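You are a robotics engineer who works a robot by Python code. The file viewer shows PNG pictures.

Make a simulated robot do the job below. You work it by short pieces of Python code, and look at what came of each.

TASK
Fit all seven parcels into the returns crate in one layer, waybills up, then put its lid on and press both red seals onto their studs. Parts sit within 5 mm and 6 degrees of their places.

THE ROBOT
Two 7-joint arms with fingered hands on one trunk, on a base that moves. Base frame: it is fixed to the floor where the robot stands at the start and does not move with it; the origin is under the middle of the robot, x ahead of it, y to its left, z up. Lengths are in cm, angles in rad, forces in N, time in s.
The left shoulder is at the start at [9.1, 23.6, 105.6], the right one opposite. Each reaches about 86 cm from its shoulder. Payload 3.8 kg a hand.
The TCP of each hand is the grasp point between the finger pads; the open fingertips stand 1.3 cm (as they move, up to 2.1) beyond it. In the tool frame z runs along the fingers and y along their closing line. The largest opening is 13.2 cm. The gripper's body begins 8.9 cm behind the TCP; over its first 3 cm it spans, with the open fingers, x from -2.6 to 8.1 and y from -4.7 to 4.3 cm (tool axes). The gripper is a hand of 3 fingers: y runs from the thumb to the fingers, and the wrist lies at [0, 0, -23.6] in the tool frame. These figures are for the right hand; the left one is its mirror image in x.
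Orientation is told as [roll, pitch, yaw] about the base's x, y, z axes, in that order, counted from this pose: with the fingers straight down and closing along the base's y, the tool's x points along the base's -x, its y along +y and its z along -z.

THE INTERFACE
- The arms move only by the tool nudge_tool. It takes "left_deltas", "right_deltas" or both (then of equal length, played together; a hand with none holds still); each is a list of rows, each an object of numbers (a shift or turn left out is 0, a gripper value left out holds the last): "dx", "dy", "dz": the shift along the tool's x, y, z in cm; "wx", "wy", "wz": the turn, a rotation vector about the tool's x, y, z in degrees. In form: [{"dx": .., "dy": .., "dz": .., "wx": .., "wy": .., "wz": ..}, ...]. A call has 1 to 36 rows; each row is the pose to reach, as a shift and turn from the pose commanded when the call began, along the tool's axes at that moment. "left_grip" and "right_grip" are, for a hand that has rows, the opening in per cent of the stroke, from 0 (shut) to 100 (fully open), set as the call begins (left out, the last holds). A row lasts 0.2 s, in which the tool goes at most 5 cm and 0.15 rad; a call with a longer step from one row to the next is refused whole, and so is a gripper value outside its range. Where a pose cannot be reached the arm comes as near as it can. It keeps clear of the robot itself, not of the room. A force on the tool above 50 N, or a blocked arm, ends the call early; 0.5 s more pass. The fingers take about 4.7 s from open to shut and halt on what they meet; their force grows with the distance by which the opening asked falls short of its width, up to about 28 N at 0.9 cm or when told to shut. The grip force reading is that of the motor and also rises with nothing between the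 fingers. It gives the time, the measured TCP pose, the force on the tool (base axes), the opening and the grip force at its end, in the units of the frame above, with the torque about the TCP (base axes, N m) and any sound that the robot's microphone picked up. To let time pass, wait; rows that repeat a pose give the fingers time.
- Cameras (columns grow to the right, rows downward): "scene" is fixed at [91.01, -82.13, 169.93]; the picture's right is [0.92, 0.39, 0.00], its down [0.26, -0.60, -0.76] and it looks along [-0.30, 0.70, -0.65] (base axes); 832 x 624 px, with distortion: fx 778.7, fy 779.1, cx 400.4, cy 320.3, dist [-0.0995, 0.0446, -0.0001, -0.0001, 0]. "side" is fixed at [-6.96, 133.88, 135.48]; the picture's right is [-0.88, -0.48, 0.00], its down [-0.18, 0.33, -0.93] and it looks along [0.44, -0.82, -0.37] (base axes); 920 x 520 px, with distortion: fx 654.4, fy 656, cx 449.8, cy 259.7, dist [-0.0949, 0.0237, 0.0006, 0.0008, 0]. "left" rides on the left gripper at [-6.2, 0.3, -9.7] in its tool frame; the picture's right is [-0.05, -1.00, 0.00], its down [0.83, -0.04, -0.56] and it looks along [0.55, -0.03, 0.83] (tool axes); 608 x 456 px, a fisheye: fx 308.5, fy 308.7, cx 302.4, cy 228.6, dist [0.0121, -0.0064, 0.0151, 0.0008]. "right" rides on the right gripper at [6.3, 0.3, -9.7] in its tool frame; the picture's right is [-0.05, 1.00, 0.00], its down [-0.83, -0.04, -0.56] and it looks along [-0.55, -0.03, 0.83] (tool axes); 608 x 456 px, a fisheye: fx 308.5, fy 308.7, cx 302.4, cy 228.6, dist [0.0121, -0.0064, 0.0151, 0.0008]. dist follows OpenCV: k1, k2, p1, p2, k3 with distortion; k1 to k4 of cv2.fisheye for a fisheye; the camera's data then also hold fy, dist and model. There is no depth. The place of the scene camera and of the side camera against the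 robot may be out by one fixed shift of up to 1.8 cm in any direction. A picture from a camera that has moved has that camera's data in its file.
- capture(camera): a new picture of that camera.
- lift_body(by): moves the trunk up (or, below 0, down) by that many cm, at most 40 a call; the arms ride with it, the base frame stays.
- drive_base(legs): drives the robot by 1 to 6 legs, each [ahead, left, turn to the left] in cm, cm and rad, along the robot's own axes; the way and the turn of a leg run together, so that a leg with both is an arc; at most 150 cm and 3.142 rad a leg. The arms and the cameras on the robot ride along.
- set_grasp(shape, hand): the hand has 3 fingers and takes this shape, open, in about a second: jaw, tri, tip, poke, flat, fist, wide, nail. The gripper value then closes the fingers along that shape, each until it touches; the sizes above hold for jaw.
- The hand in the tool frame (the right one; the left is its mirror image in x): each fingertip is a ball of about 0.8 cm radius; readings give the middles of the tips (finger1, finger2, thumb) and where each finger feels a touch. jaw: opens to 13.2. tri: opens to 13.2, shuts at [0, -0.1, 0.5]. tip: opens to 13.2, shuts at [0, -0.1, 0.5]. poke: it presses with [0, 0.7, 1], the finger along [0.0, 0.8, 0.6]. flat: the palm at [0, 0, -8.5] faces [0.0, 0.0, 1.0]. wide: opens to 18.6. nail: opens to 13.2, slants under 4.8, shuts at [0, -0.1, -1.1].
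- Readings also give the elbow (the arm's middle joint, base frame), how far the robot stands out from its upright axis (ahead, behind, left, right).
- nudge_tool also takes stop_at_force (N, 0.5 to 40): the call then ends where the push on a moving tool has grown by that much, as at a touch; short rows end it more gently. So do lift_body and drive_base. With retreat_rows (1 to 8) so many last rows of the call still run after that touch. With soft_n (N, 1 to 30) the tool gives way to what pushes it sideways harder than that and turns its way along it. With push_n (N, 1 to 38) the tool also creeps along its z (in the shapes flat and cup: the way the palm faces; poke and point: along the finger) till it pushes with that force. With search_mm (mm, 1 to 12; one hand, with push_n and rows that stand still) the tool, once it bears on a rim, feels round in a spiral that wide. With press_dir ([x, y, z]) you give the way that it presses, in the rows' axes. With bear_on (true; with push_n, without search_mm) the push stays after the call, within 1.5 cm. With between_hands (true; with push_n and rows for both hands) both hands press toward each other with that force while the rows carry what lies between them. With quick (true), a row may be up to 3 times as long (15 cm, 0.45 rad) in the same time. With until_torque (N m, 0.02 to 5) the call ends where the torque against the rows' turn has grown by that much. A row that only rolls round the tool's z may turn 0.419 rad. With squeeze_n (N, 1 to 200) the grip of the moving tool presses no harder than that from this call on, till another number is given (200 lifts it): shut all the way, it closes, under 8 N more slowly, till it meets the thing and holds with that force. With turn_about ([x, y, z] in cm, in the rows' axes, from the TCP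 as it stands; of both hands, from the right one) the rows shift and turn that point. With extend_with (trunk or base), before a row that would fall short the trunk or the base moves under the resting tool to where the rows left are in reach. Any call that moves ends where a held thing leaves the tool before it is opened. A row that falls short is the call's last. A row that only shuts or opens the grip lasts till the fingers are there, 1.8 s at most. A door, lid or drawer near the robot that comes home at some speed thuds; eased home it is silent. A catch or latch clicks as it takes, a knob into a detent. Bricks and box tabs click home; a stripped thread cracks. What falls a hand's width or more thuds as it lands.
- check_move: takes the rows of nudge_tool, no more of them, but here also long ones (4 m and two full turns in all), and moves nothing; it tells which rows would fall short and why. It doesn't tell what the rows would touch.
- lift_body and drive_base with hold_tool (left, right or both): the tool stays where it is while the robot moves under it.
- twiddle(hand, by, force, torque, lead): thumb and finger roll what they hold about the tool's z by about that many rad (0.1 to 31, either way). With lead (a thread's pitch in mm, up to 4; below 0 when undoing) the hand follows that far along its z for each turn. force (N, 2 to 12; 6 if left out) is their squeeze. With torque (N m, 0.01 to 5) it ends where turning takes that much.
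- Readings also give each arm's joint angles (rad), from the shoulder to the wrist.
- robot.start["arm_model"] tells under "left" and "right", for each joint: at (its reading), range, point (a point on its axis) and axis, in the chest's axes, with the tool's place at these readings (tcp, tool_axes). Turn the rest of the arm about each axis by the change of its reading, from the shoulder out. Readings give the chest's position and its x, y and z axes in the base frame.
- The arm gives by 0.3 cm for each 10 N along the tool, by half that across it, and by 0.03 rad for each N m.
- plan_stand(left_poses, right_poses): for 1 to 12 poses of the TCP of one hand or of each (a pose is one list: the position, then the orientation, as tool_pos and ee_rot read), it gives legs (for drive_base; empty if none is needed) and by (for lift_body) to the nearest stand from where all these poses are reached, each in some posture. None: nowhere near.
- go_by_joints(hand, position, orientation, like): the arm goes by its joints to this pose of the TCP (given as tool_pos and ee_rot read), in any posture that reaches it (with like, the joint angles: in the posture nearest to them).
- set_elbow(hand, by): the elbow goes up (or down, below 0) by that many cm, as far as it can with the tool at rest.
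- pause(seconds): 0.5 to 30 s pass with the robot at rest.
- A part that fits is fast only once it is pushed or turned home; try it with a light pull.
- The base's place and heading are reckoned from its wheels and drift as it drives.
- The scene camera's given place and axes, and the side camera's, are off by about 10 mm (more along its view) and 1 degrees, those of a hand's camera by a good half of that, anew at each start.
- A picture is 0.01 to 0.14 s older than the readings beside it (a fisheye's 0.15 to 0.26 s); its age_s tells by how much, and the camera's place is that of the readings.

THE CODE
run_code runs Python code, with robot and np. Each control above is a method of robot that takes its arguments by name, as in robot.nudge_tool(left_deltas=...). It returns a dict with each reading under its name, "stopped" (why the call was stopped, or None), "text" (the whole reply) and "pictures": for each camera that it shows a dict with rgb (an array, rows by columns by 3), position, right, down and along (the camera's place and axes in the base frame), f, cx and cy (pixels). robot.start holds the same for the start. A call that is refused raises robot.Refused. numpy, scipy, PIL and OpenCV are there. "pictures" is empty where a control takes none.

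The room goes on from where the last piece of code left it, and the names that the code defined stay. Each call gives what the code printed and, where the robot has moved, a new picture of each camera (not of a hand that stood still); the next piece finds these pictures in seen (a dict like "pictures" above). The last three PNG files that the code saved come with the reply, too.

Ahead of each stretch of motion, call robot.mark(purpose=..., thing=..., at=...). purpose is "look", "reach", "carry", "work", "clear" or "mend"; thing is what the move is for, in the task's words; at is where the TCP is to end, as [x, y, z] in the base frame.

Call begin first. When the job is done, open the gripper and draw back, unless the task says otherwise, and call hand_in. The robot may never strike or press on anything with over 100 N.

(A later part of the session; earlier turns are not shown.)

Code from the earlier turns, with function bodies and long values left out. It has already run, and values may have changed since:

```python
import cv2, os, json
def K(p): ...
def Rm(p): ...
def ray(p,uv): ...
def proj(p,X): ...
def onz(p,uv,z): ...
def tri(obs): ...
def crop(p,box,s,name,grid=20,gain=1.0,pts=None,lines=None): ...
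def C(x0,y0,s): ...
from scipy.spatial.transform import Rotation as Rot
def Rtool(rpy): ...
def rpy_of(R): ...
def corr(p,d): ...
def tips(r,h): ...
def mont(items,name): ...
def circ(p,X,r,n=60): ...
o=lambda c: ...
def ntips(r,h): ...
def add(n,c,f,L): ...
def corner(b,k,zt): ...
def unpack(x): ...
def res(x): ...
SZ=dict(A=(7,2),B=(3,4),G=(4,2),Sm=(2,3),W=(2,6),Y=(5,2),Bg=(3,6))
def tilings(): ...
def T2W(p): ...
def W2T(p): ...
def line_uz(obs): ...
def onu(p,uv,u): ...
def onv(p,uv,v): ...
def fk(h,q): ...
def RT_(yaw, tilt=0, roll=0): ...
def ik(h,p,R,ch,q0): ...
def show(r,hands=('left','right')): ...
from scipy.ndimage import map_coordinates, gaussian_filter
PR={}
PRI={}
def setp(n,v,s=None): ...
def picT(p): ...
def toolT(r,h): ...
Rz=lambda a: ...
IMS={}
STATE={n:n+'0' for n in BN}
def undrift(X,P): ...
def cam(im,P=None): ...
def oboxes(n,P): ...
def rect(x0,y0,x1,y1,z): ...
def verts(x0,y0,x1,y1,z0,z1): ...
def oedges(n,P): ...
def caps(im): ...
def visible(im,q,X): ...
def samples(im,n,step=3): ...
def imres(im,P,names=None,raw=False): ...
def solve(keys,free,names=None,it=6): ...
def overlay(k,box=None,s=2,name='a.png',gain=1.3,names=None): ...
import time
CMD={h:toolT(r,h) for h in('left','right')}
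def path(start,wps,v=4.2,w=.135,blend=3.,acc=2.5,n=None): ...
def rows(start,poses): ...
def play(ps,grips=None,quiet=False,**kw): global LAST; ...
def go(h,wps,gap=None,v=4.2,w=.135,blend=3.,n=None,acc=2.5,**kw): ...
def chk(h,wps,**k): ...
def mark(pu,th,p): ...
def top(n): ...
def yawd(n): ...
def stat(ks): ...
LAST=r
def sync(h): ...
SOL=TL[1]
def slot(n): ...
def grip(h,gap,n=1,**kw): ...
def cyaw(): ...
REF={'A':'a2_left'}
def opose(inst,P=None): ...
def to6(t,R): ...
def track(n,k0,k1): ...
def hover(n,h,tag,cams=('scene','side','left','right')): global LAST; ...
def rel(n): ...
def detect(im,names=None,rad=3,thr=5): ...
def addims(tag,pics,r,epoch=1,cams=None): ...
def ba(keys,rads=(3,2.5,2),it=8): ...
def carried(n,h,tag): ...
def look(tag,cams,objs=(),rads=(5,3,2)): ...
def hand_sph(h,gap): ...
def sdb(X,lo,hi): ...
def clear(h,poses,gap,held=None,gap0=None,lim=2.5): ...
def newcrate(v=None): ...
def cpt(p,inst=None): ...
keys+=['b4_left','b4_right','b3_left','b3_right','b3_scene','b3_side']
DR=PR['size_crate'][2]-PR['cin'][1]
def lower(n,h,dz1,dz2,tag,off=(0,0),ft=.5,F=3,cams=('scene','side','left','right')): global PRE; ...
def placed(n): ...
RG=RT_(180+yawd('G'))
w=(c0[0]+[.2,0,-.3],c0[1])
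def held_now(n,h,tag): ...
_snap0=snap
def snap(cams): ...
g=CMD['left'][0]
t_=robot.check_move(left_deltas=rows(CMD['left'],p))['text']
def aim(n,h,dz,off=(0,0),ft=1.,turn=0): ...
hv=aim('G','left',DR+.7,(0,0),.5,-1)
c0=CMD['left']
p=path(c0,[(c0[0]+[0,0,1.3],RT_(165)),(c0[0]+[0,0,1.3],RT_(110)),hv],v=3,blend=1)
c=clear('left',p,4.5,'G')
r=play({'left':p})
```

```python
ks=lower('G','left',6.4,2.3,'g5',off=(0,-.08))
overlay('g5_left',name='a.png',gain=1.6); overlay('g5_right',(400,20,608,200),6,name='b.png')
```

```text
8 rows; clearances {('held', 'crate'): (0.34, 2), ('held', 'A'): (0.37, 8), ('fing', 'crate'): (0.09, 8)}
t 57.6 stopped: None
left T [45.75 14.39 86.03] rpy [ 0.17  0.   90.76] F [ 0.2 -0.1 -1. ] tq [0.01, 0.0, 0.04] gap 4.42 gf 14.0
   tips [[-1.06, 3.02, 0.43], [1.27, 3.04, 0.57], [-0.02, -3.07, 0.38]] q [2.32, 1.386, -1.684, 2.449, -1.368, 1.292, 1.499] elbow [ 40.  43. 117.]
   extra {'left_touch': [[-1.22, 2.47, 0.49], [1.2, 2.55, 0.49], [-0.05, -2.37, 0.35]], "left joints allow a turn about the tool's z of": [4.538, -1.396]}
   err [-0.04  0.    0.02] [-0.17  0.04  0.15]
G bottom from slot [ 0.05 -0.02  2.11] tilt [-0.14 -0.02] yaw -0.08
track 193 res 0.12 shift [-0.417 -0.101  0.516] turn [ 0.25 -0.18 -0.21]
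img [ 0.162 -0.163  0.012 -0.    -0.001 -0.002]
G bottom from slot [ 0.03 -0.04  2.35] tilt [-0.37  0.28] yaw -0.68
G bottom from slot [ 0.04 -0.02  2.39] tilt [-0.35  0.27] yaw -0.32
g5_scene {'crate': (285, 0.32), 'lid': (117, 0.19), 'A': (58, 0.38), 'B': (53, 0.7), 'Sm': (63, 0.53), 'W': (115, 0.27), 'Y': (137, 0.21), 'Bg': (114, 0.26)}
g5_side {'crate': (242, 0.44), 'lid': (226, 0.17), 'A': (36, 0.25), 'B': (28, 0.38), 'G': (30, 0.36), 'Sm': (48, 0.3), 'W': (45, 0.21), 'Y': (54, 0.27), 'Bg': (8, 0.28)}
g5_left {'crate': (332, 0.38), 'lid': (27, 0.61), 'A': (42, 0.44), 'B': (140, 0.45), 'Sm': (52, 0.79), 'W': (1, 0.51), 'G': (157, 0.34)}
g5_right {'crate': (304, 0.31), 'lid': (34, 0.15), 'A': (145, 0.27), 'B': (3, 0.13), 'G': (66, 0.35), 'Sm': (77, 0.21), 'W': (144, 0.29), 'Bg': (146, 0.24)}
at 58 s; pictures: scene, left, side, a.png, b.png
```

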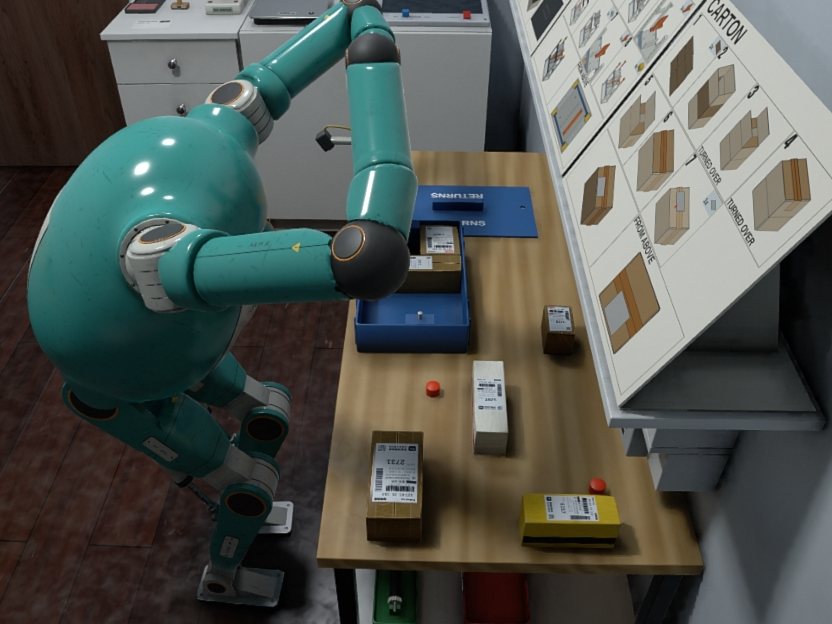

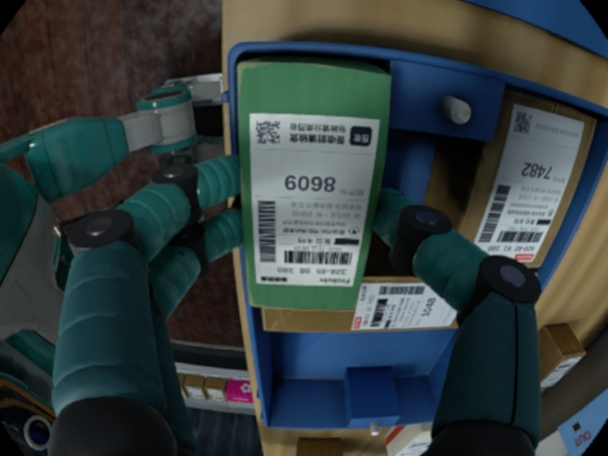

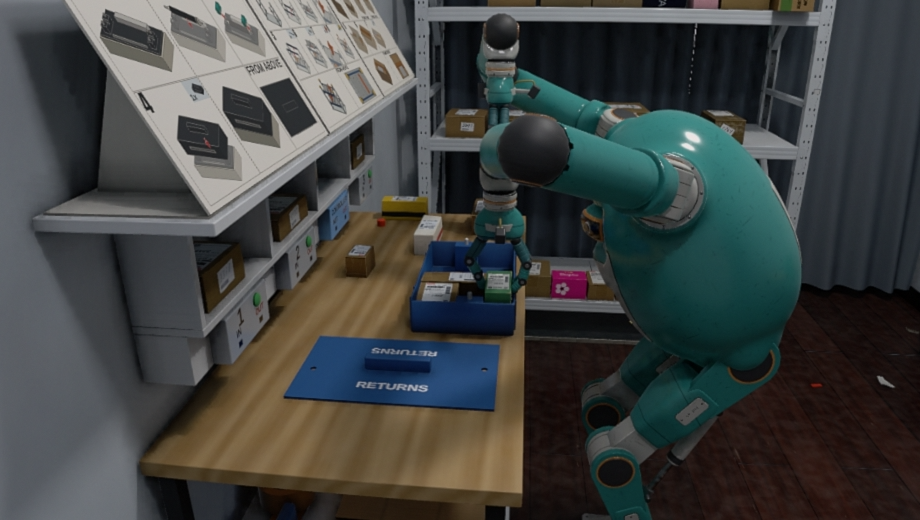

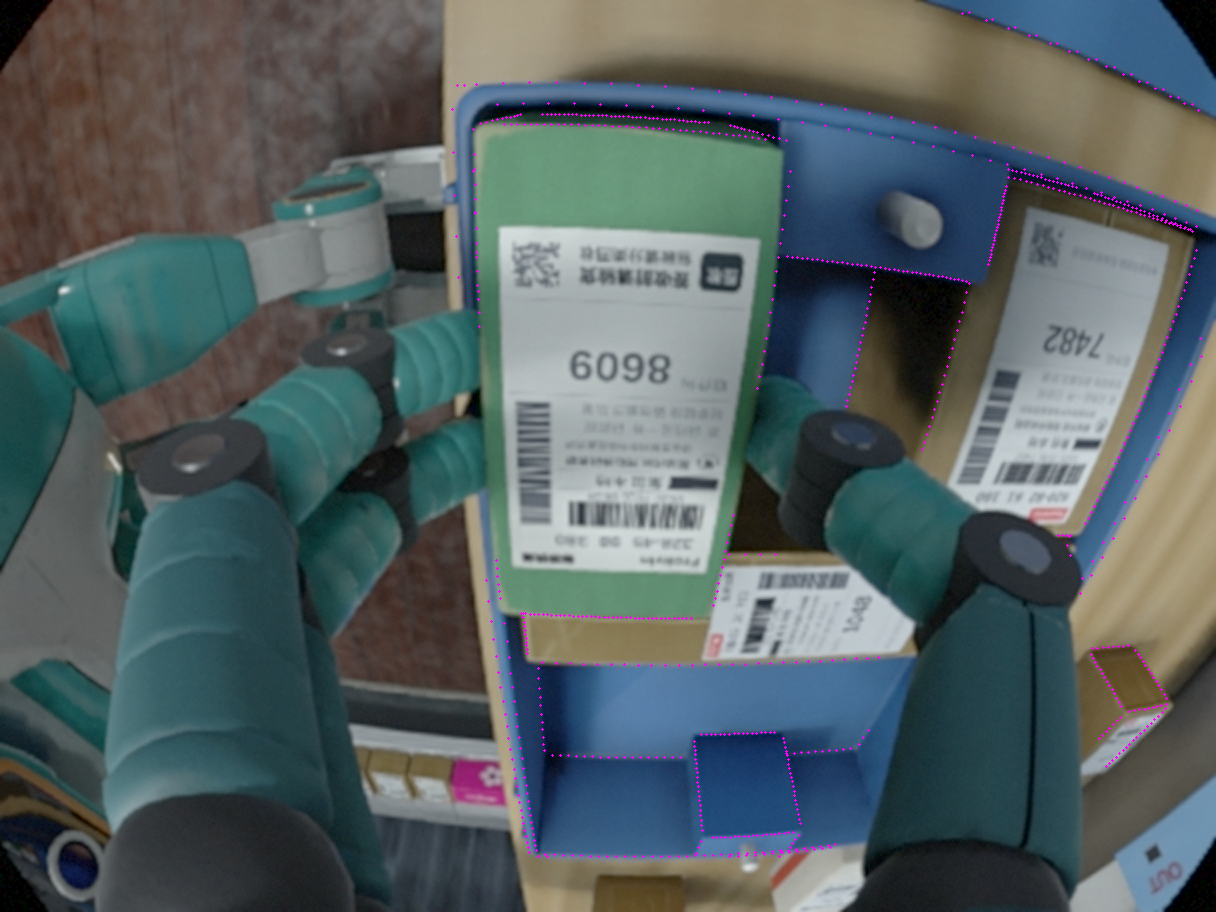

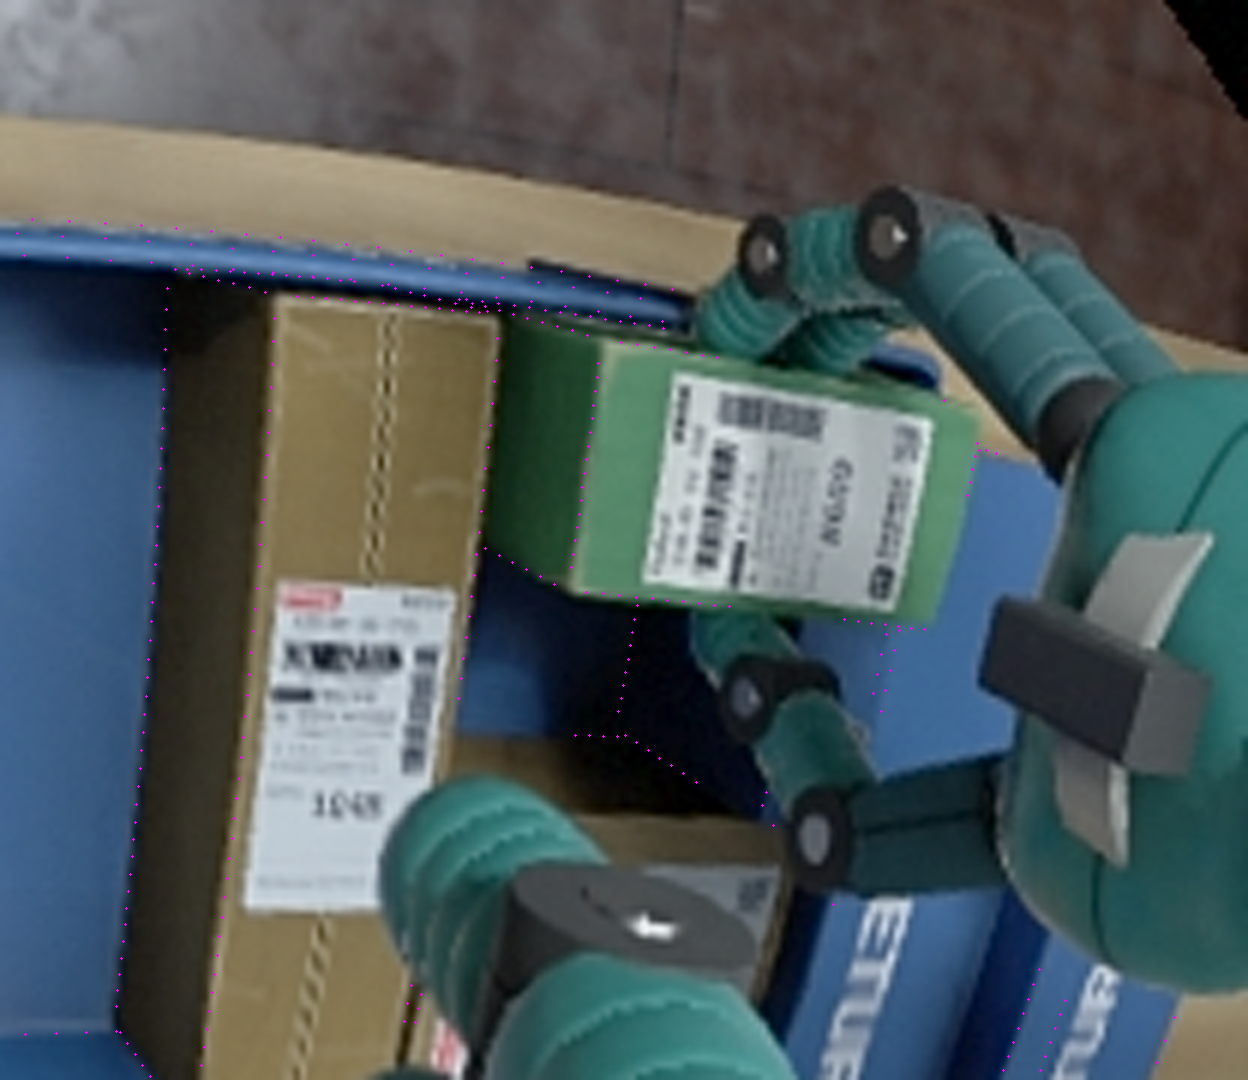

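```python
mark('clear','the green parcel',[61.4,34.3,90])
r=grip('left',5.7,quiet=True); placed('G')
ks=look('g6',['scene','side','right','left'],['G']); rel('G'); overlay('g6_left',name='a.png',gain=1.6)
c0=CMD['left']; p=path(c0,[(c0[0]+[.3,.3,3.6],c0[1]),([53,23,90.5],RT_(78)),([61.4,34.3,90],RT_(55))],blend=1.2,v=3.6)
c=clear('left',p,4.4)
if abs(r['left_ft_force'][2])<1.5 and min(v[0] for k,v in c.items() if v[1]>.6 or k[1]!='crate')>.7:
    r=play({'left':p})
    ks=look('g7',['scene','side','right','left'],['G','B','A','crate','Sm'])
    for n in('A','B','G'): rel(n)
pS=top('Sm'); RS=RT_(yawd('Sm'),11); g=pS+[-.15,0,-.28]; sync('right'); c0=CMD['right']
p=path(c0,[([60,-10,93],RT_(-1.5,7)),([70,pS[1]+.3,86.3],RS),([76.5,pS[1],84.6],RS),(g,RS)],v=3.4,blend=1.5)
c=clear('right',p,9.4); print(robot.check_move(right_deltas=rows(c0,p))['text'])
```

```text
g6_right [-0.006  0.065 -0.022 -0.001 -0.     0.   ]
g6_left [ 0.16  -0.156 -0.067 -0.001 -0.002 -0.001]
G [45.911 14.271 -1.559]
g6_scene {'crate': (283, 0.32), 'lid': (117, 0.19), 'A': (58, 0.39), 'B': (53, 0.69), 'Sm': (63, 0.54), 'W': (115, 0.27), 'Y': (137, 0.21), 'Bg': (114, 0.26)}
g6_side {'crate': (242, 0.42), 'lid': (226, 0.17), 'A': (54, 0.28), 'B': (28, 0.4), 'G': (29, 0.31), 'Sm': (49, 0.38), 'W': (45, 0.25), 'Y': (54, 0.26), 'Bg': (8, 0.36)}
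g6_right {'crate': (328, 0.29), 'lid': (39, 0.16), 'A': (144, 0.26), 'B': (3, 0.06), 'G': (80, 0.39), 'Sm': (76, 0.19), 'W': (144, 0.3), 'Bg': (148, 0.26)}
g6_left {'crate': (348, 0.36), 'lid': (27, 0.67), 'A': (56, 0.51), 'B': (132, 0.48), 'G': (145, 0.68), 'Sm': (44, 0.7), 'W': (1, 0.24)}
G bottom from slot [ 0.18 -0.28  0.  ] tilt [0. 0.] yaw -0.57
10 rows; clearances {('fing', 'crate'): (0.49, 0.25), ('fing', 'G'): (1.21, 0.25)}
t 61.3 stopped: None
left T [61.37 34.34 90.1 ] rpy [-0.06  0.11 55.12] F [0.7 0.2 0.4] tq [-0.01, -0.01, 0.02] gap 5.65 gf 0.0
   tips [[-1.22, 3.62, 0.53], [1.27, 3.57, 0.54], [0.01, -3.73, 0.4]] q [2.196, 1.625, -1.641, 1.749, -1.297, 1.491, -0.052] elbow [ 35.  48. 116.]
   extra {"left joints allow a turn about the tool's z of": [2.967, -2.967]}
   err [-0.03  0.04  0.1 ] [-0.13  0.02  0.12]
g7_right [ 0.004  0.043 -0.006 -0.     0.001  0.001]
g7_left [-0.094  0.106  0.001 -0.001 -0.     0.001]
G [45.885 14.288 -1.56 ]
B [57.284 14.916  0.03 ]
A [52.395  6.861  0.035]
crate [52.422  4.3    0.022]
Sm [78.036 -7.574 -0.065]
g7_scene {'crate': (276, 0.33), 'lid': (117, 0.19), 'A': (57, 0.25), 'B': (53, 0.32), 'Sm': (60, 0.61), 'W': (115, 0.26), 'Y': (138, 0.21), 'Bg': (114, 0.26)}
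g7_side {'crate': (288, 0.47), 'lid': (226, 0.16), 'A': (56, 0.29), 'B': (18, 0.31), 'G': (29, 0.25), 'Sm': (11, 0.23), 'W': (30, 0.21), 'Y': (12, 0.29), 'Bg': (43, 0.29)}
g7_right {'crate': (403, 0.29), 'lid': (71, 0.1), 'A': (143, 0.23), 'B': (8, 0.2), 'G': (96, 0.35), 'Sm': (75, 0.23), 'W': (144, 0.29), 'Bg': (147, 0.23)}
g7_left {'crate': (286, 0.61), 'lid': (177, 0.24), 'A': (84, 0.45), 'B': (63, 0.47), 'G': (66, 0.28), 'Sm': (31, 0.37), 'Y': (7, 0.18)}
A bottom from slot [ 0.03 -0.04  0.  ] tilt [0. 0.] yaw 0.74
B bottom from slot [-0.11  0.11  0.  ] tilt [0. 0.] yaw 0.5
G bottom from slot [ 0.18 -0.27  0.  ] tilt [0. 0.] yaw -0.62
14 rows; clearances {('fing', 'Sm'): (1.03, 13), ('hand', 'shelf'): (2.21, 12), ('fing', 'cubby'): (1.69, 14), ('hand', 'cubby'): (1.67, 14)}
every row is in reach
right fingertips at the last pose, as now bent (base frame): [[72.0, 28.4, 82.0], [74.2, 29.1, 82.5], [77.7, 14.5, 82.1]]
at 61 s; pictures: scene, left, side, a.png
```

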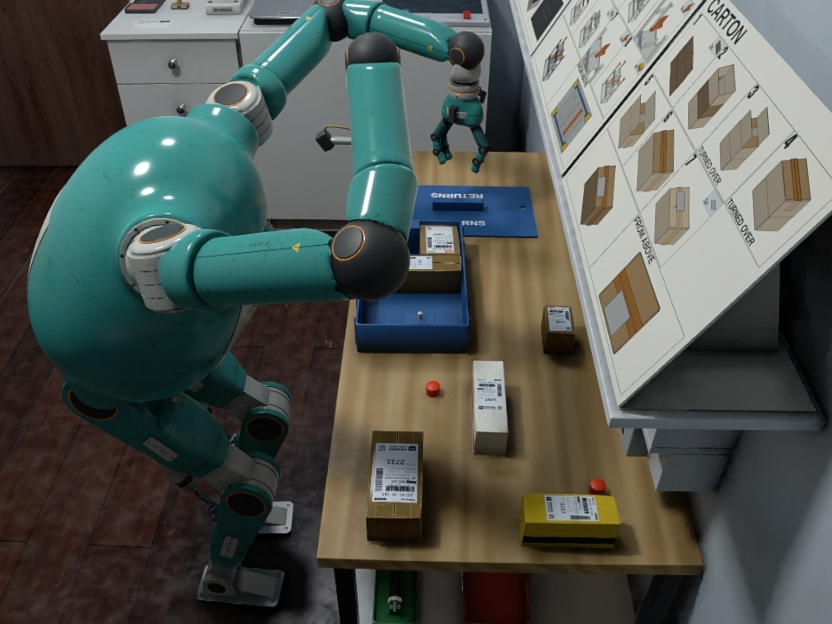

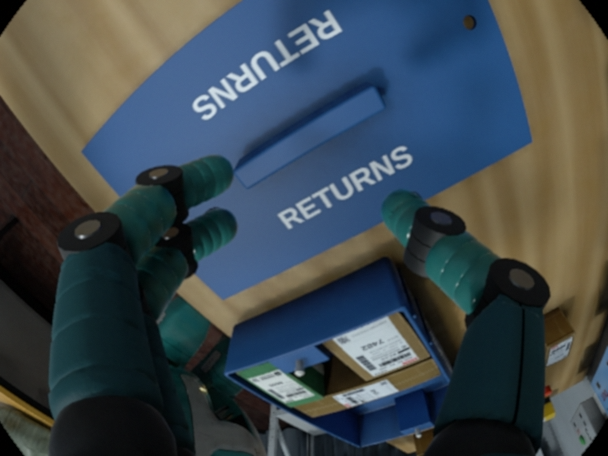

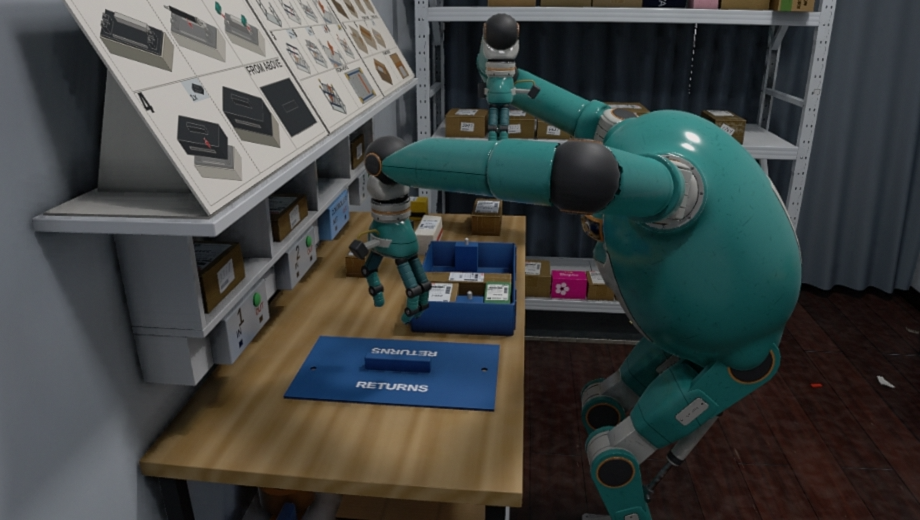

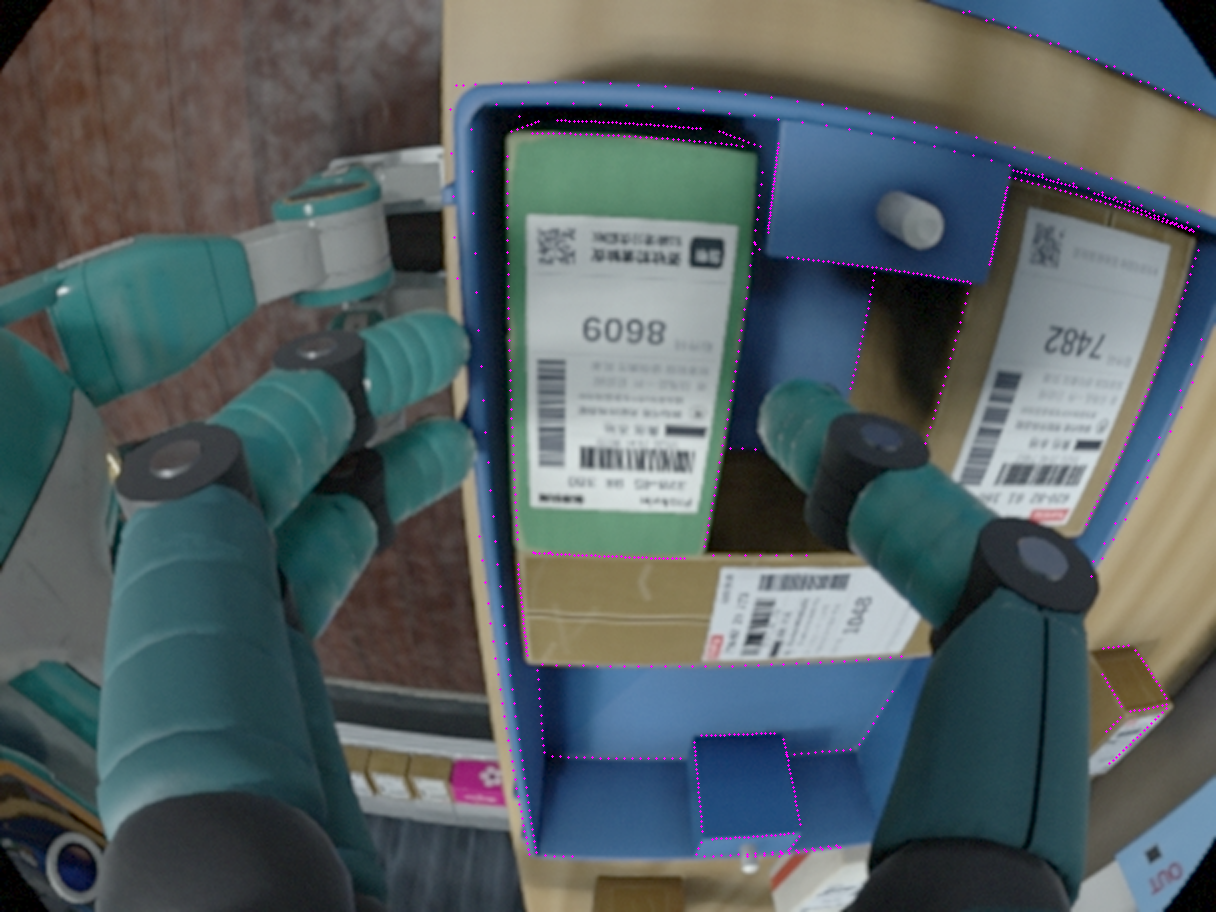

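```python
p=path(c0,[([60,-10,93],RT_(-1.5,7)),([70,pS[1]+.3,86.5],RS),(g+[-.8,0,2.3],RS)],v=3.4,blend=1.5)
c=clear('right',p,9.4)
mark('reach','the small brown parcel',g)
r=play({'right':p},{'right':9.4})
ks=look('s1',['scene','side','left','right'],['Sm'])
keys+=['g7_left','g7_right','g7_scene','g7_side','g6_left','s1_right']
free=ba(keys,rads=(3,2),it=5)
for n in ['cam_left','cam_right','img_s1_right','size_Sm','Sm0','size_G','size_lid','lid0','handle']: print(n,PR[n])
for n in('A','B','G'): rel(n)
overlay('s1_right',name='a.png')
```

```text
13 rows; clearances {('hand', 'shelf'): (1.77, 11.75), ('fing', 'Sm'): (1.47, 13), ('fing', 'cubby'): (2.22, 13), ('hand', 'cubby'): (2.47, 13)}
t 64.3 stopped: None
right T [77.14 -7.24 84.89] rpy [  0.97 -10.66  -3.72] F [-0.4 -0.4  0. ] tq [0.03, -0.02, 0.02] gap 9.14 gf 0.1
   tips [[1.21, 5.52, 0.47], [-1.18, 5.43, 0.62], [0.02, -5.57, 0.34]] q [2.04, 0.642, -1.307, 1.119, 1.461, -1.473, -0.571] elbow [ 52. -29. 107.]
   extra {"right joints allow a turn about the tool's z of": [3.491, -2.443]}
   err [ 0.05  0.33 -0.11] [0.27 0.3  0.11]
s1_left [-0.06   0.122  0.002  0.001 -0.     0.001]
s1_right [-0.046 -0.005  0.073  0.001 -0.005  0.007]
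Sm [78.152 -7.566 -0.027]
s1_scene {'crate': (231, 0.33), 'lid': (68, 0.14), 'A': (3, 0.63), 'B': (8, 0.19), 'G': (19, 0.54), 'Sm': (56, 0.52), 'W': (118, 0.3), 'Y': (138, 0.21), 'Bg': (117, 0.27)}
s1_side {'crate': (288, 0.46), 'lid': (226, 0.16), 'A': (56, 0.29), 'B': (18, 0.3), 'G': (29, 0.26), 'Sm': (9, 0.22), 'W': (31, 0.13), 'Y': (12, 0.3), 'Bg': (42, 0.28)}
s1_left {'crate': (284, 0.61), 'lid': (178, 0.26), 'A': (84, 0.47), 'B': (63, 0.44), 'G': (66, 0.27), 'Sm': (13, 0.46), 'Y': (4, 0.38)}
s1_right {'Sm': (196, 0.54), 'W': (8, 0.4)}
cam_left [-0.135  0.51   0.155 -0.004  0.007 -0.003]
cam_right [-0.259  0.812 -0.087  0.009 -0.009  0.   ]
img_s1_right [-0.085  0.002  0.127  0.004 -0.005  0.008]
size_Sm [4.694 7.32  4.902]
Sm0 [78.104 -7.55  -0.047]
size_G [10.011  4.786  5.616]
size_lid [33.07  20.042  0.386]
lid0 [61.378 34.336  0.007]
handle [10.686  1.707  2.325]
A bottom from slot [ 0.02 -0.03  0.  ] tilt [0. 0.] yaw 0.68
B bottom from slot [-0.06  0.13  0.  ] tilt [0. 0.] yaw 1.33
G bottom from slot [ 0.17 -0.27  0.  ] tilt [0. 0.] yaw -0.6
at 64 s; pictures: scene, right, side, a.png
```

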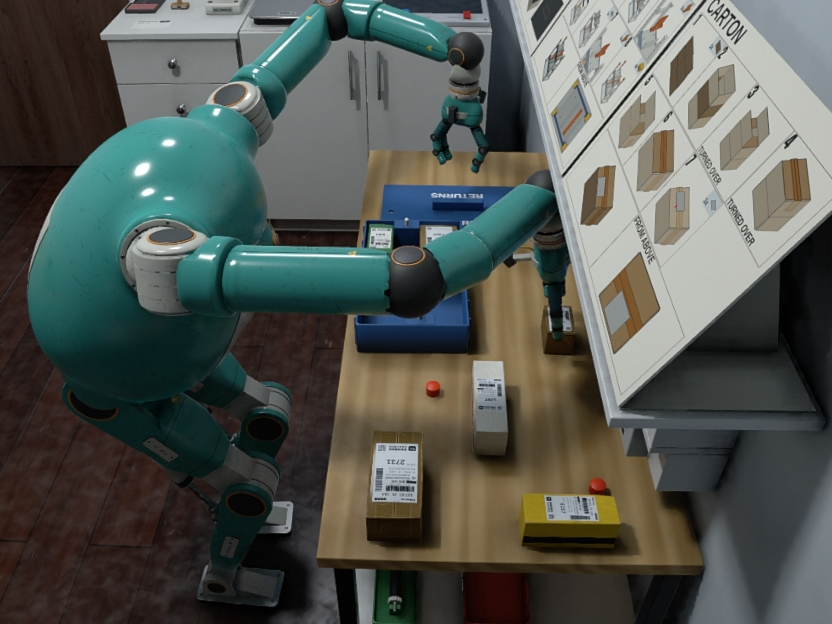

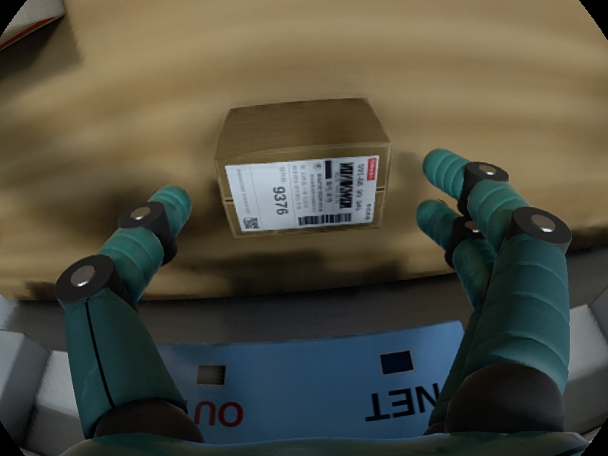

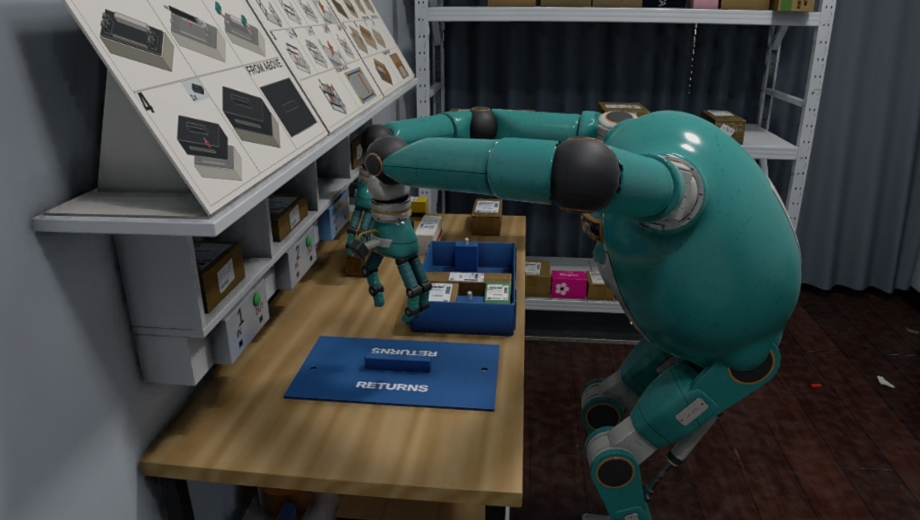

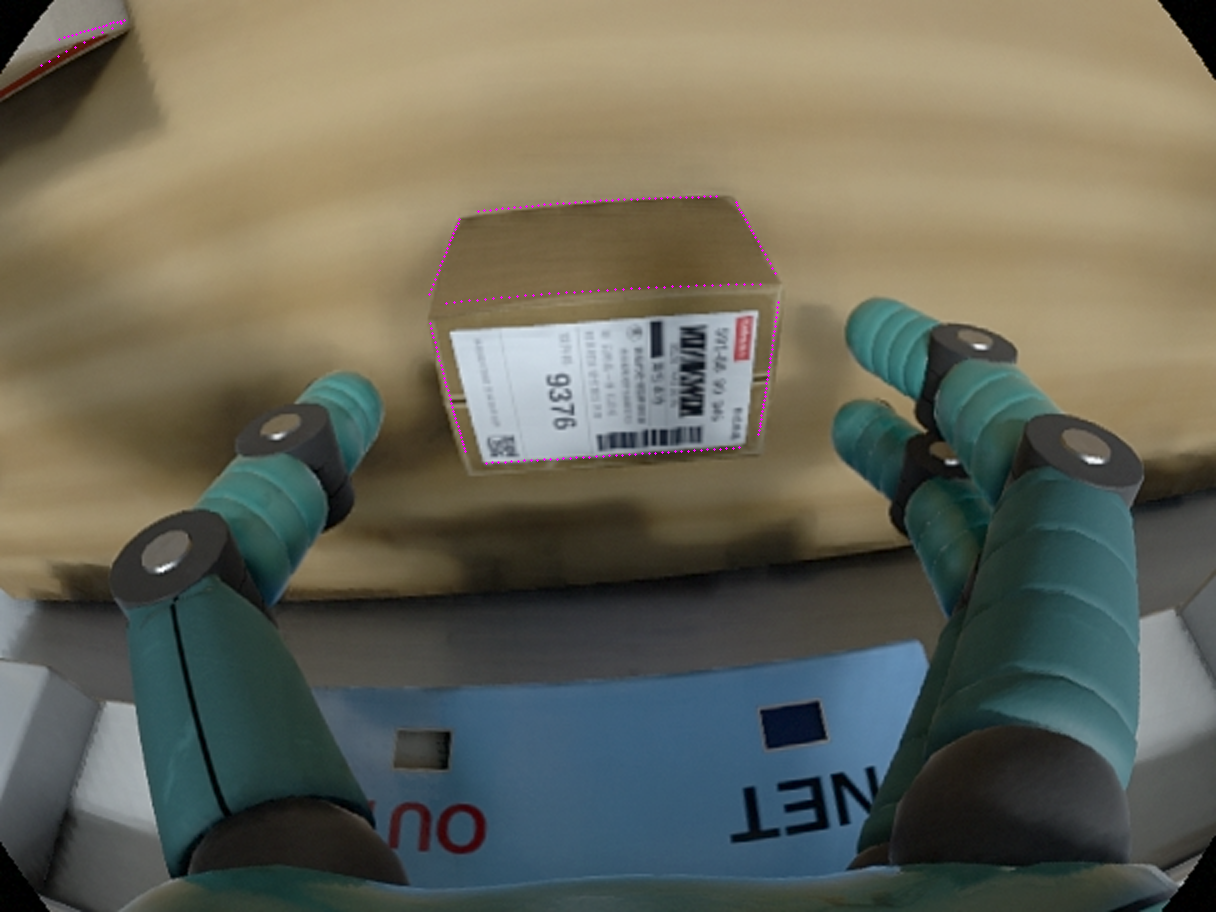

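```python
def detect(im,names=None,rad=3,thr=4):
    if 'lab' not in im:
        im['g']=g=gaussian_filter(im['p']['rgb'].astype(float),(.5,.5,0)); mx=g.max(-1); sat=(mx-g.min(-1))/(mx+1)
        m=((sat<.2)&(mx>70)).astype(np.uint8); im['lab']=cv2.dilate(m,np.ones((3,3),np.uint8)).astype(float) if im['c'] in('left','right') else np.zeros(m.shape)
    g=im['g']; al={n:samples(im,n) for n in im['st']}
    aU=np.concatenate([v[2] for v in al.values()]); aN=np.concatenate([v[3] for v in al.values()]); aI=np.concatenate([v[0]+100*j for j,v in enumerate(al.values())])
    for j,n in enumerate(al):
        if names and n not in names: continue
        I,Sx,uv,nr=al[n]
        if len(I)==0: im['obs'].pop(n,None); continue
        o=np.arange(-rad-1,rad+1.01,.25); tg=np.c_[nr[:,1],-nr[:,0]]; pf=0
        for w in(-1,1,0):
            P_=uv[:,None]+o[None,:,None]*nr[:,None]+w*tg[:,None]
            pf=pf+np.stack([map_coordinates(g[...,c],[P_[...,1],P_[...,0]],order=1,mode='nearest') for c in range(3)],-1)/3
        gr=pf[:,4:]-pf[:,:-4]; oo=o[2:-2]; mu=gr.mean(-1,keepdims=True); G=np.sqrt(mu[...,0]**2+2*((gr-mu)**2).mean(-1))
        pk=(G[:,1:-1]>=G[:,:-2])&(G[:,1:-1]>G[:,2:])
        if n!='W': pk&=map_coordinates(im['lab'],[P_[...,1],P_[...,0]],order=1,mode='nearest')[:,3:-3]<.3
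        sc=np.where(pk,np.sqrt(G[:,1:-1])*np.exp(-.5*(oo[1:-1]/(rad*.8))**2),0); k=sc.argmax(1)+1; a=np.arange(len(I))
        y0,y1,y2=G[a,k-1],G[a,k],G[a,k+1]; off=oo[k]+.25*.5*(y0-y2)/np.minimum(y0-2*y1+y2,-1e-6)
        dd=aU[None]-uv[:,None]; near=(np.abs((dd*nr[:,None]).sum(-1))<2.2)&(np.abs((dd*tg[:,None]).sum(-1))<5)&(np.abs(nr@aN.T)>.9)&(aI[None]!=(I+100*j)[:,None])
        ok=(sc.max(1)>0)&(y1>thr); wt=np.minimum(1,y1/12)*np.where(near.any(1),.3,1)
        cnt=np.bincount(I[ok],minlength=I.max()+1)[I]; wt=wt*np.sqrt(np.minimum(1,5/np.maximum(cnt,1)))
        if n=='crate': wt[(I>=4)&(I<12)]*=.15
        im['obs'][n]=(I[ok],Sx[ok],(uv+off[:,None]*nr)[ok],nr[ok],wt[ok])
for n,s in SZ.items():
    PRI['size_'+n][0][:2]=np.array(s)*2.6-.42; PRI['size_'+n][1][:2]=.015; PR['size_'+n][:2]=np.array(s)*2.6-.42
q=cam(IMS['s1_right']); f=C(0,0,2); zz=PR['zt'][0]
print(onz(q,[f(430,319),f(780,287),f(469,475),f(762,456)],zz+4.87)); print(onz(q,[f(459,219),f(733,197)],zz))
PR['size_Sm'][2]=4.87; PR['Sm0'][:]=[78.2,-7.55,-.03]
free=ba(keys,rads=(5,3,2),it=6)
for n in ['cam_left','cam_right','img_s1_right','size_Sm','Sm0','size_crate','cin','zt']: print(n,PR[n])
for n in('A','B','G'): rel(n)
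overlay('s1_right',(180,70,440,260),5,name='a.png'); overlay('g7_right',(300,255,370,320),12,name='b.png')
```

```text
[[ 75.954 -11.093  82.938]
 [ 76.037  -3.778  82.938]
 [ 80.712 -11.422  82.938]
 [ 81.025  -3.813  82.938]]
[[ 75.755 -11.208  78.068]
 [ 75.957  -3.755  78.068]]
cam_left [-0.126  0.522  0.169 -0.005  0.007 -0.003]
cam_right [-0.205  0.837 -0.064  0.007 -0.007 -0.001]
img_s1_right [-0.114  0.043 -0.014  0.001 -0.001 -0.003]
size_Sm [4.775 7.367 4.93 ]
Sm0 [78.066 -7.531 -0.043]
size_crate [19.153 32.132  6.5  ]
cin [ 0.369  0.44   2.483 13.105  1.301]
zt [78.095]
A bottom from slot [ 0.03 -0.03  0.  ] tilt [0. 0.] yaw 0.76
B bottom from slot [-0.08  0.09  0.  ] tilt [0. 0.] yaw 1.26
G bottom from slot [ 0.17 -0.29  0.  ] tilt [0. 0.] yaw -0.67
at 64 s; pictures: a.png, b.png
```

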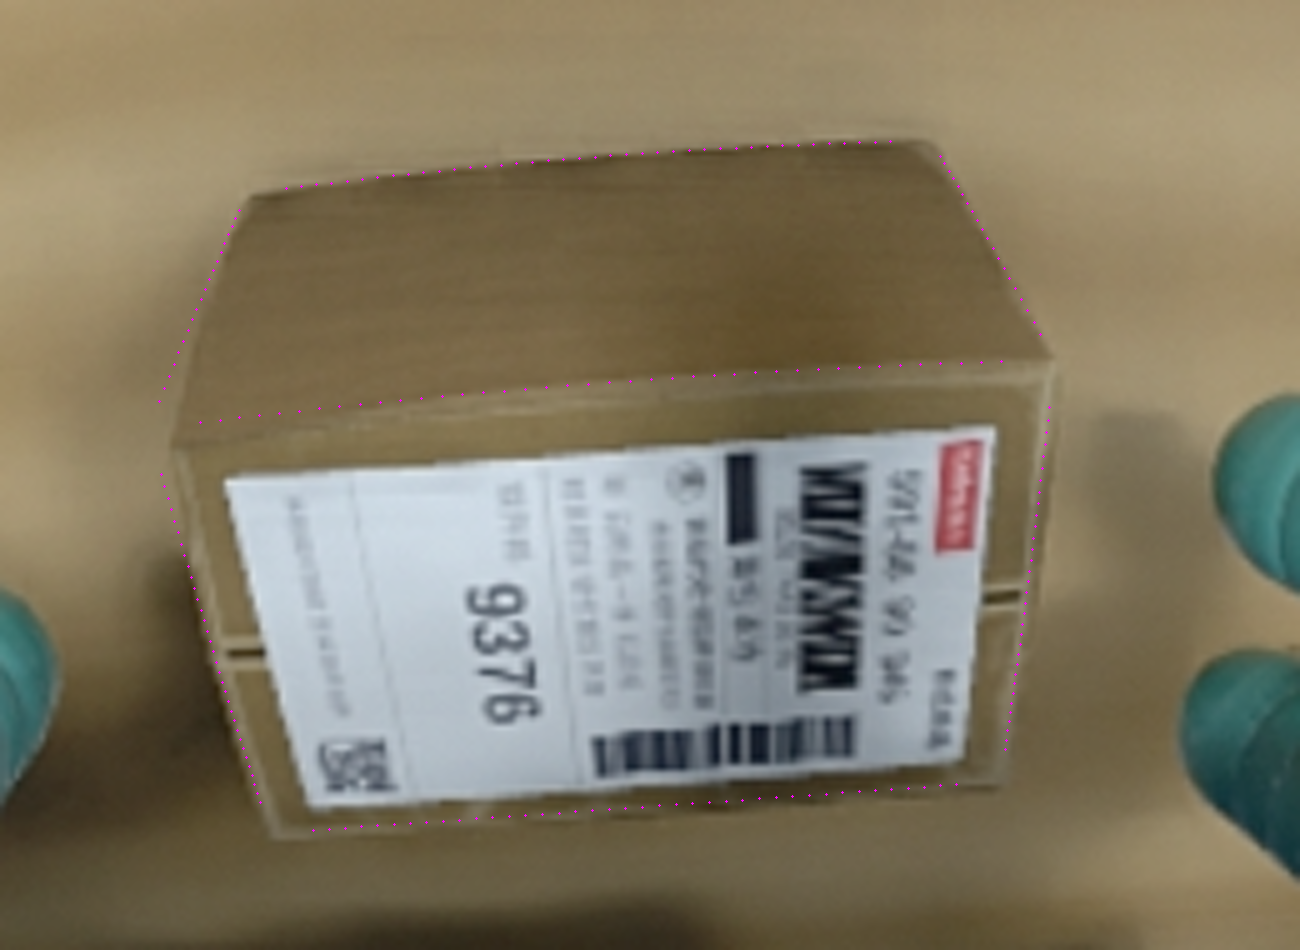

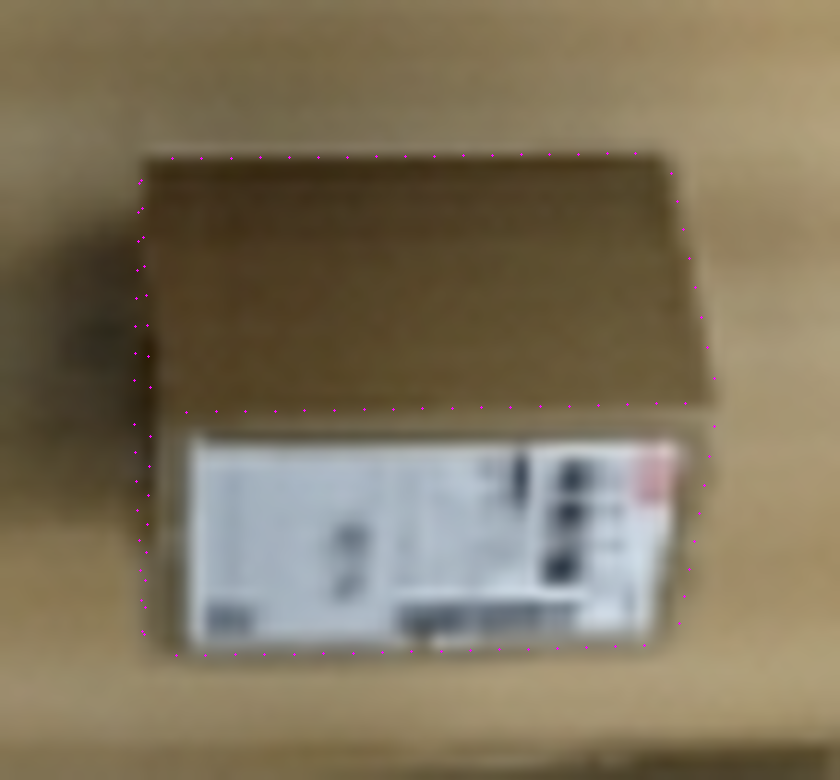

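```python
def actual(k):
    im=IMS[k]; t,R=toolT(im['r'],im['c']); d=PR['img_'+k]; return t+d[:3],Rot.from_rotvec(d[3:]).as_matrix()@R
def rebase(k): CMD[IMS[k]['c']]=actual(k)
def grasp_pose(n,R,depth): return top(n)-[0,0,depth]-R@[0,0,.47],R
def close_on(n,h,tag,sq=14):
    r=grip(h,0,squeeze_n=sq,quiet=True)
    if r[h+'_finger_force']<sq*.8: r=grip(h,0,quiet=True)
    show(r,[h]); t0,R0_=opose(STATE[n]); held_now(n,h,tag); t,R=opose(STATE[n]); CMD[h]=actual(tag+'_'+h); print('moved',(t-t0).round(2)); return r
rebase('s1_right'); REF['Sm']='s1_right'
RS=Rz(PR['Sm0'][2])@RT_(0,11); gp=grasp_pose('Sm',RS,.8)
p=path(CMD['right'],[gp],v=1.5); c=clear('right',p,9.2)
r=play({'right':p})
r=close_on('Sm','right','s2')
g=CMD['right'][0]; hv=aim('Sm','right',DR+.7)
p=path(CMD['right'],[(g+[-.6,0,1.6],RS),([70.5,-5.5,86],RS),([68,-2,92],RS),(hv[0]+[3,-3,2.6],hv[1]),hv],v=3.2,blend=1.5)
c=clear('right',p,7,'Sm'); t_=robot.check_move(right_deltas=rows(CMD['right'],p))['text']; print(t_)
if 6.7<r['right_finger_gap']<7.5 and min(v[0] for k,v in c.items() if k[1]!='table')>.6 and 'every row' in t_:
    mark('carry','the small brown parcel',hv[0]-[0,0,3.3])
    r=play({'right':p})
    ks,T0=hover('Sm','right','s3')
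    overlay('s3_right',name='a.png',gain=1.6); overlay('s3_left',(200,230,480,440),4,name='b.png',gain=1.6); overlay('s3_side',(390,220,540,340),7,name='c.png',gain=1.6)
```

```text
4 rows; clearances {('fing', 'cubby'): (1.74, 4), ('fing', 'Sm'): (0.8, 2), ('hand', 'shelf'): (2.23, 0.25), ('hand', 'cubby'): (1.57, 4)}
t 65.6 stopped: None
right T [77.98 -7.77 82.72] rpy [ -0.46 -11.29  -2.35] F [ 0.3 -0.1 -0.5] tq [-0.01, -0.03, -0.04] gap 9.14 gf 0.0
   tips [[1.21, 5.52, 0.47], [-1.18, 5.43, 0.62], [0.02, -5.57, 0.34]] q [2.016, 0.613, -1.325, 1.066, 1.429, -1.445, -0.618] elbow [ 53. -29. 106.]
   extra {"right joints allow a turn about the tool's z of": [3.665, -2.269]}
   err [-0.   -0.24  0.03] [-0.46 -0.27  0.02]
t 67.3 stopped: None
right T [78.   -7.78 82.73] rpy [ -0.29 -11.29  -2.29] F [0.3 0.5 0.2] tq [0.03, -0.01, -0.01] gap 6.95 gf 14.1
   tips [[1.19, 4.14, 0.5], [-1.19, 4.05, 0.48], [-0.03, -4.56, 0.46]] q [2.014, 0.616, -1.323, 1.07, 1.429, -1.443, -0.618] elbow [ 53. -29. 106.]
   extra {'left_mean force': [0.12, -0.16, 0.1], 'right_mean force': [0.21, -0.14, 0.22], 'right_touch': [[1.21, 3.45, 0.51], [-1.11, 3.46, 0.53], [0.0, -4.0, 0.43]], "right joints allow a turn about the tool's z of": [3.665, -2.269]}
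track 137 res 0.25 shift [-1.249 -0.18   2.16 ] turn [ 1.3   0.6  -1.49]
[77.808 -8.038 78.154  0.001  0.002 -0.05 ]
moved [-0.26 -0.51  0.06]
14 rows; clearances {('fing', 'cubby'): (1.99, 0.25), ('hand', 'cubby'): (1.86, 0.25), ('held', 'table'): (0.36, 0.25), ('hand', 'shelf'): (2.32, 2), ('held', 'crate'): (0.78, 14), ('held', 'A'): (1.51, 14), ('held', 'stud'): (1.21, 14), ('held', 'B'): (1.58, 14), ('held', 'G'): (1.18, 14), ('fing', 'stud'): (2.19, 14)}
every row is in reach
right fingertips at the last pose, as now bent (base frame): [[40.1, 34.7, 89.2], [42.2, 35.6, 89.6], [44.6, 27.2, 89.5]]
t 70.5 stopped: None
right T [51.2  13.66 90.03] rpy [ -0.57 -11.52   1.49] F [ 1.   0.  -0.8] tq [0.0, 0.01, 0.01] gap 6.91 gf 13.5
   tips [[1.19, 4.14, 0.5], [-1.19, 4.05, 0.48], [-0.03, -4.56, 0.46]] q [2.283, 0.264, -1.286, 1.562, 1.553, -1.632, 0.202] elbow [ 51. -16. 112.]
   extra {'right_touch': [[1.19, 3.48, 0.52], [-1.08, 3.51, 0.45], [-0.01, -3.91, 0.38]], "right joints allow a turn about the tool's z of": [2.793, -3.142]}
   err [ 0.22 -0.01  0.16] [-0.32 -0.08 -0.14]
track 137 res 0.52 shift [-1.23  -0.177  2.137] turn [ 1.04 -0.13 -1.49]
img [-0.162 -0.099  0.049 -0.003 -0.015  0.007]
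Sm bottom from slot [-0.15 -0.12  6.95] tilt [-0.54 -1.55] yaw 0.35
Sm bottom from slot [-0.14 -0.18  6.86] tilt [-0.5  -1.23] yaw 0.48
s3_scene {'crate': (310, 0.34), 'lid': (109, 0.19), 'A': (113, 0.22), 'B': (50, 0.52), 'G': (18, 0.4), 'Sm': (20, 0.84), 'W': (116, 0.27), 'Y': (139, 0.23), 'Bg': (119, 0.26)}
s3_side {'crate': (244, 0.43), 'lid': (227, 0.17), 'A': (37, 0.37), 'B': (12, 0.36), 'G': (29, 0.26), 'Sm': (33, 0.69), 'W': (29, 0.3), 'Y': (12, 0.41), 'Bg': (11, 0.11)}
s3_left {'crate': (227, 0.56), 'lid': (95, 0.4), 'A': (20, 0.44), 'B': (56, 0.44), 'G': (23, 0.78), 'Sm': (9, 1.72)}
s3_right {'crate': (114, 1.08), 'lid': (30, 0.51), 'A': (24, 0.83), 'B': (39, 0.97), 'G': (64, 0.65), 'W': (43, 0.25), 'Y': (7, 0.97), 'Sm': (112, 0.56)}
at 70 s; pictures: scene, right, side, a.png, b.png, c.png
```

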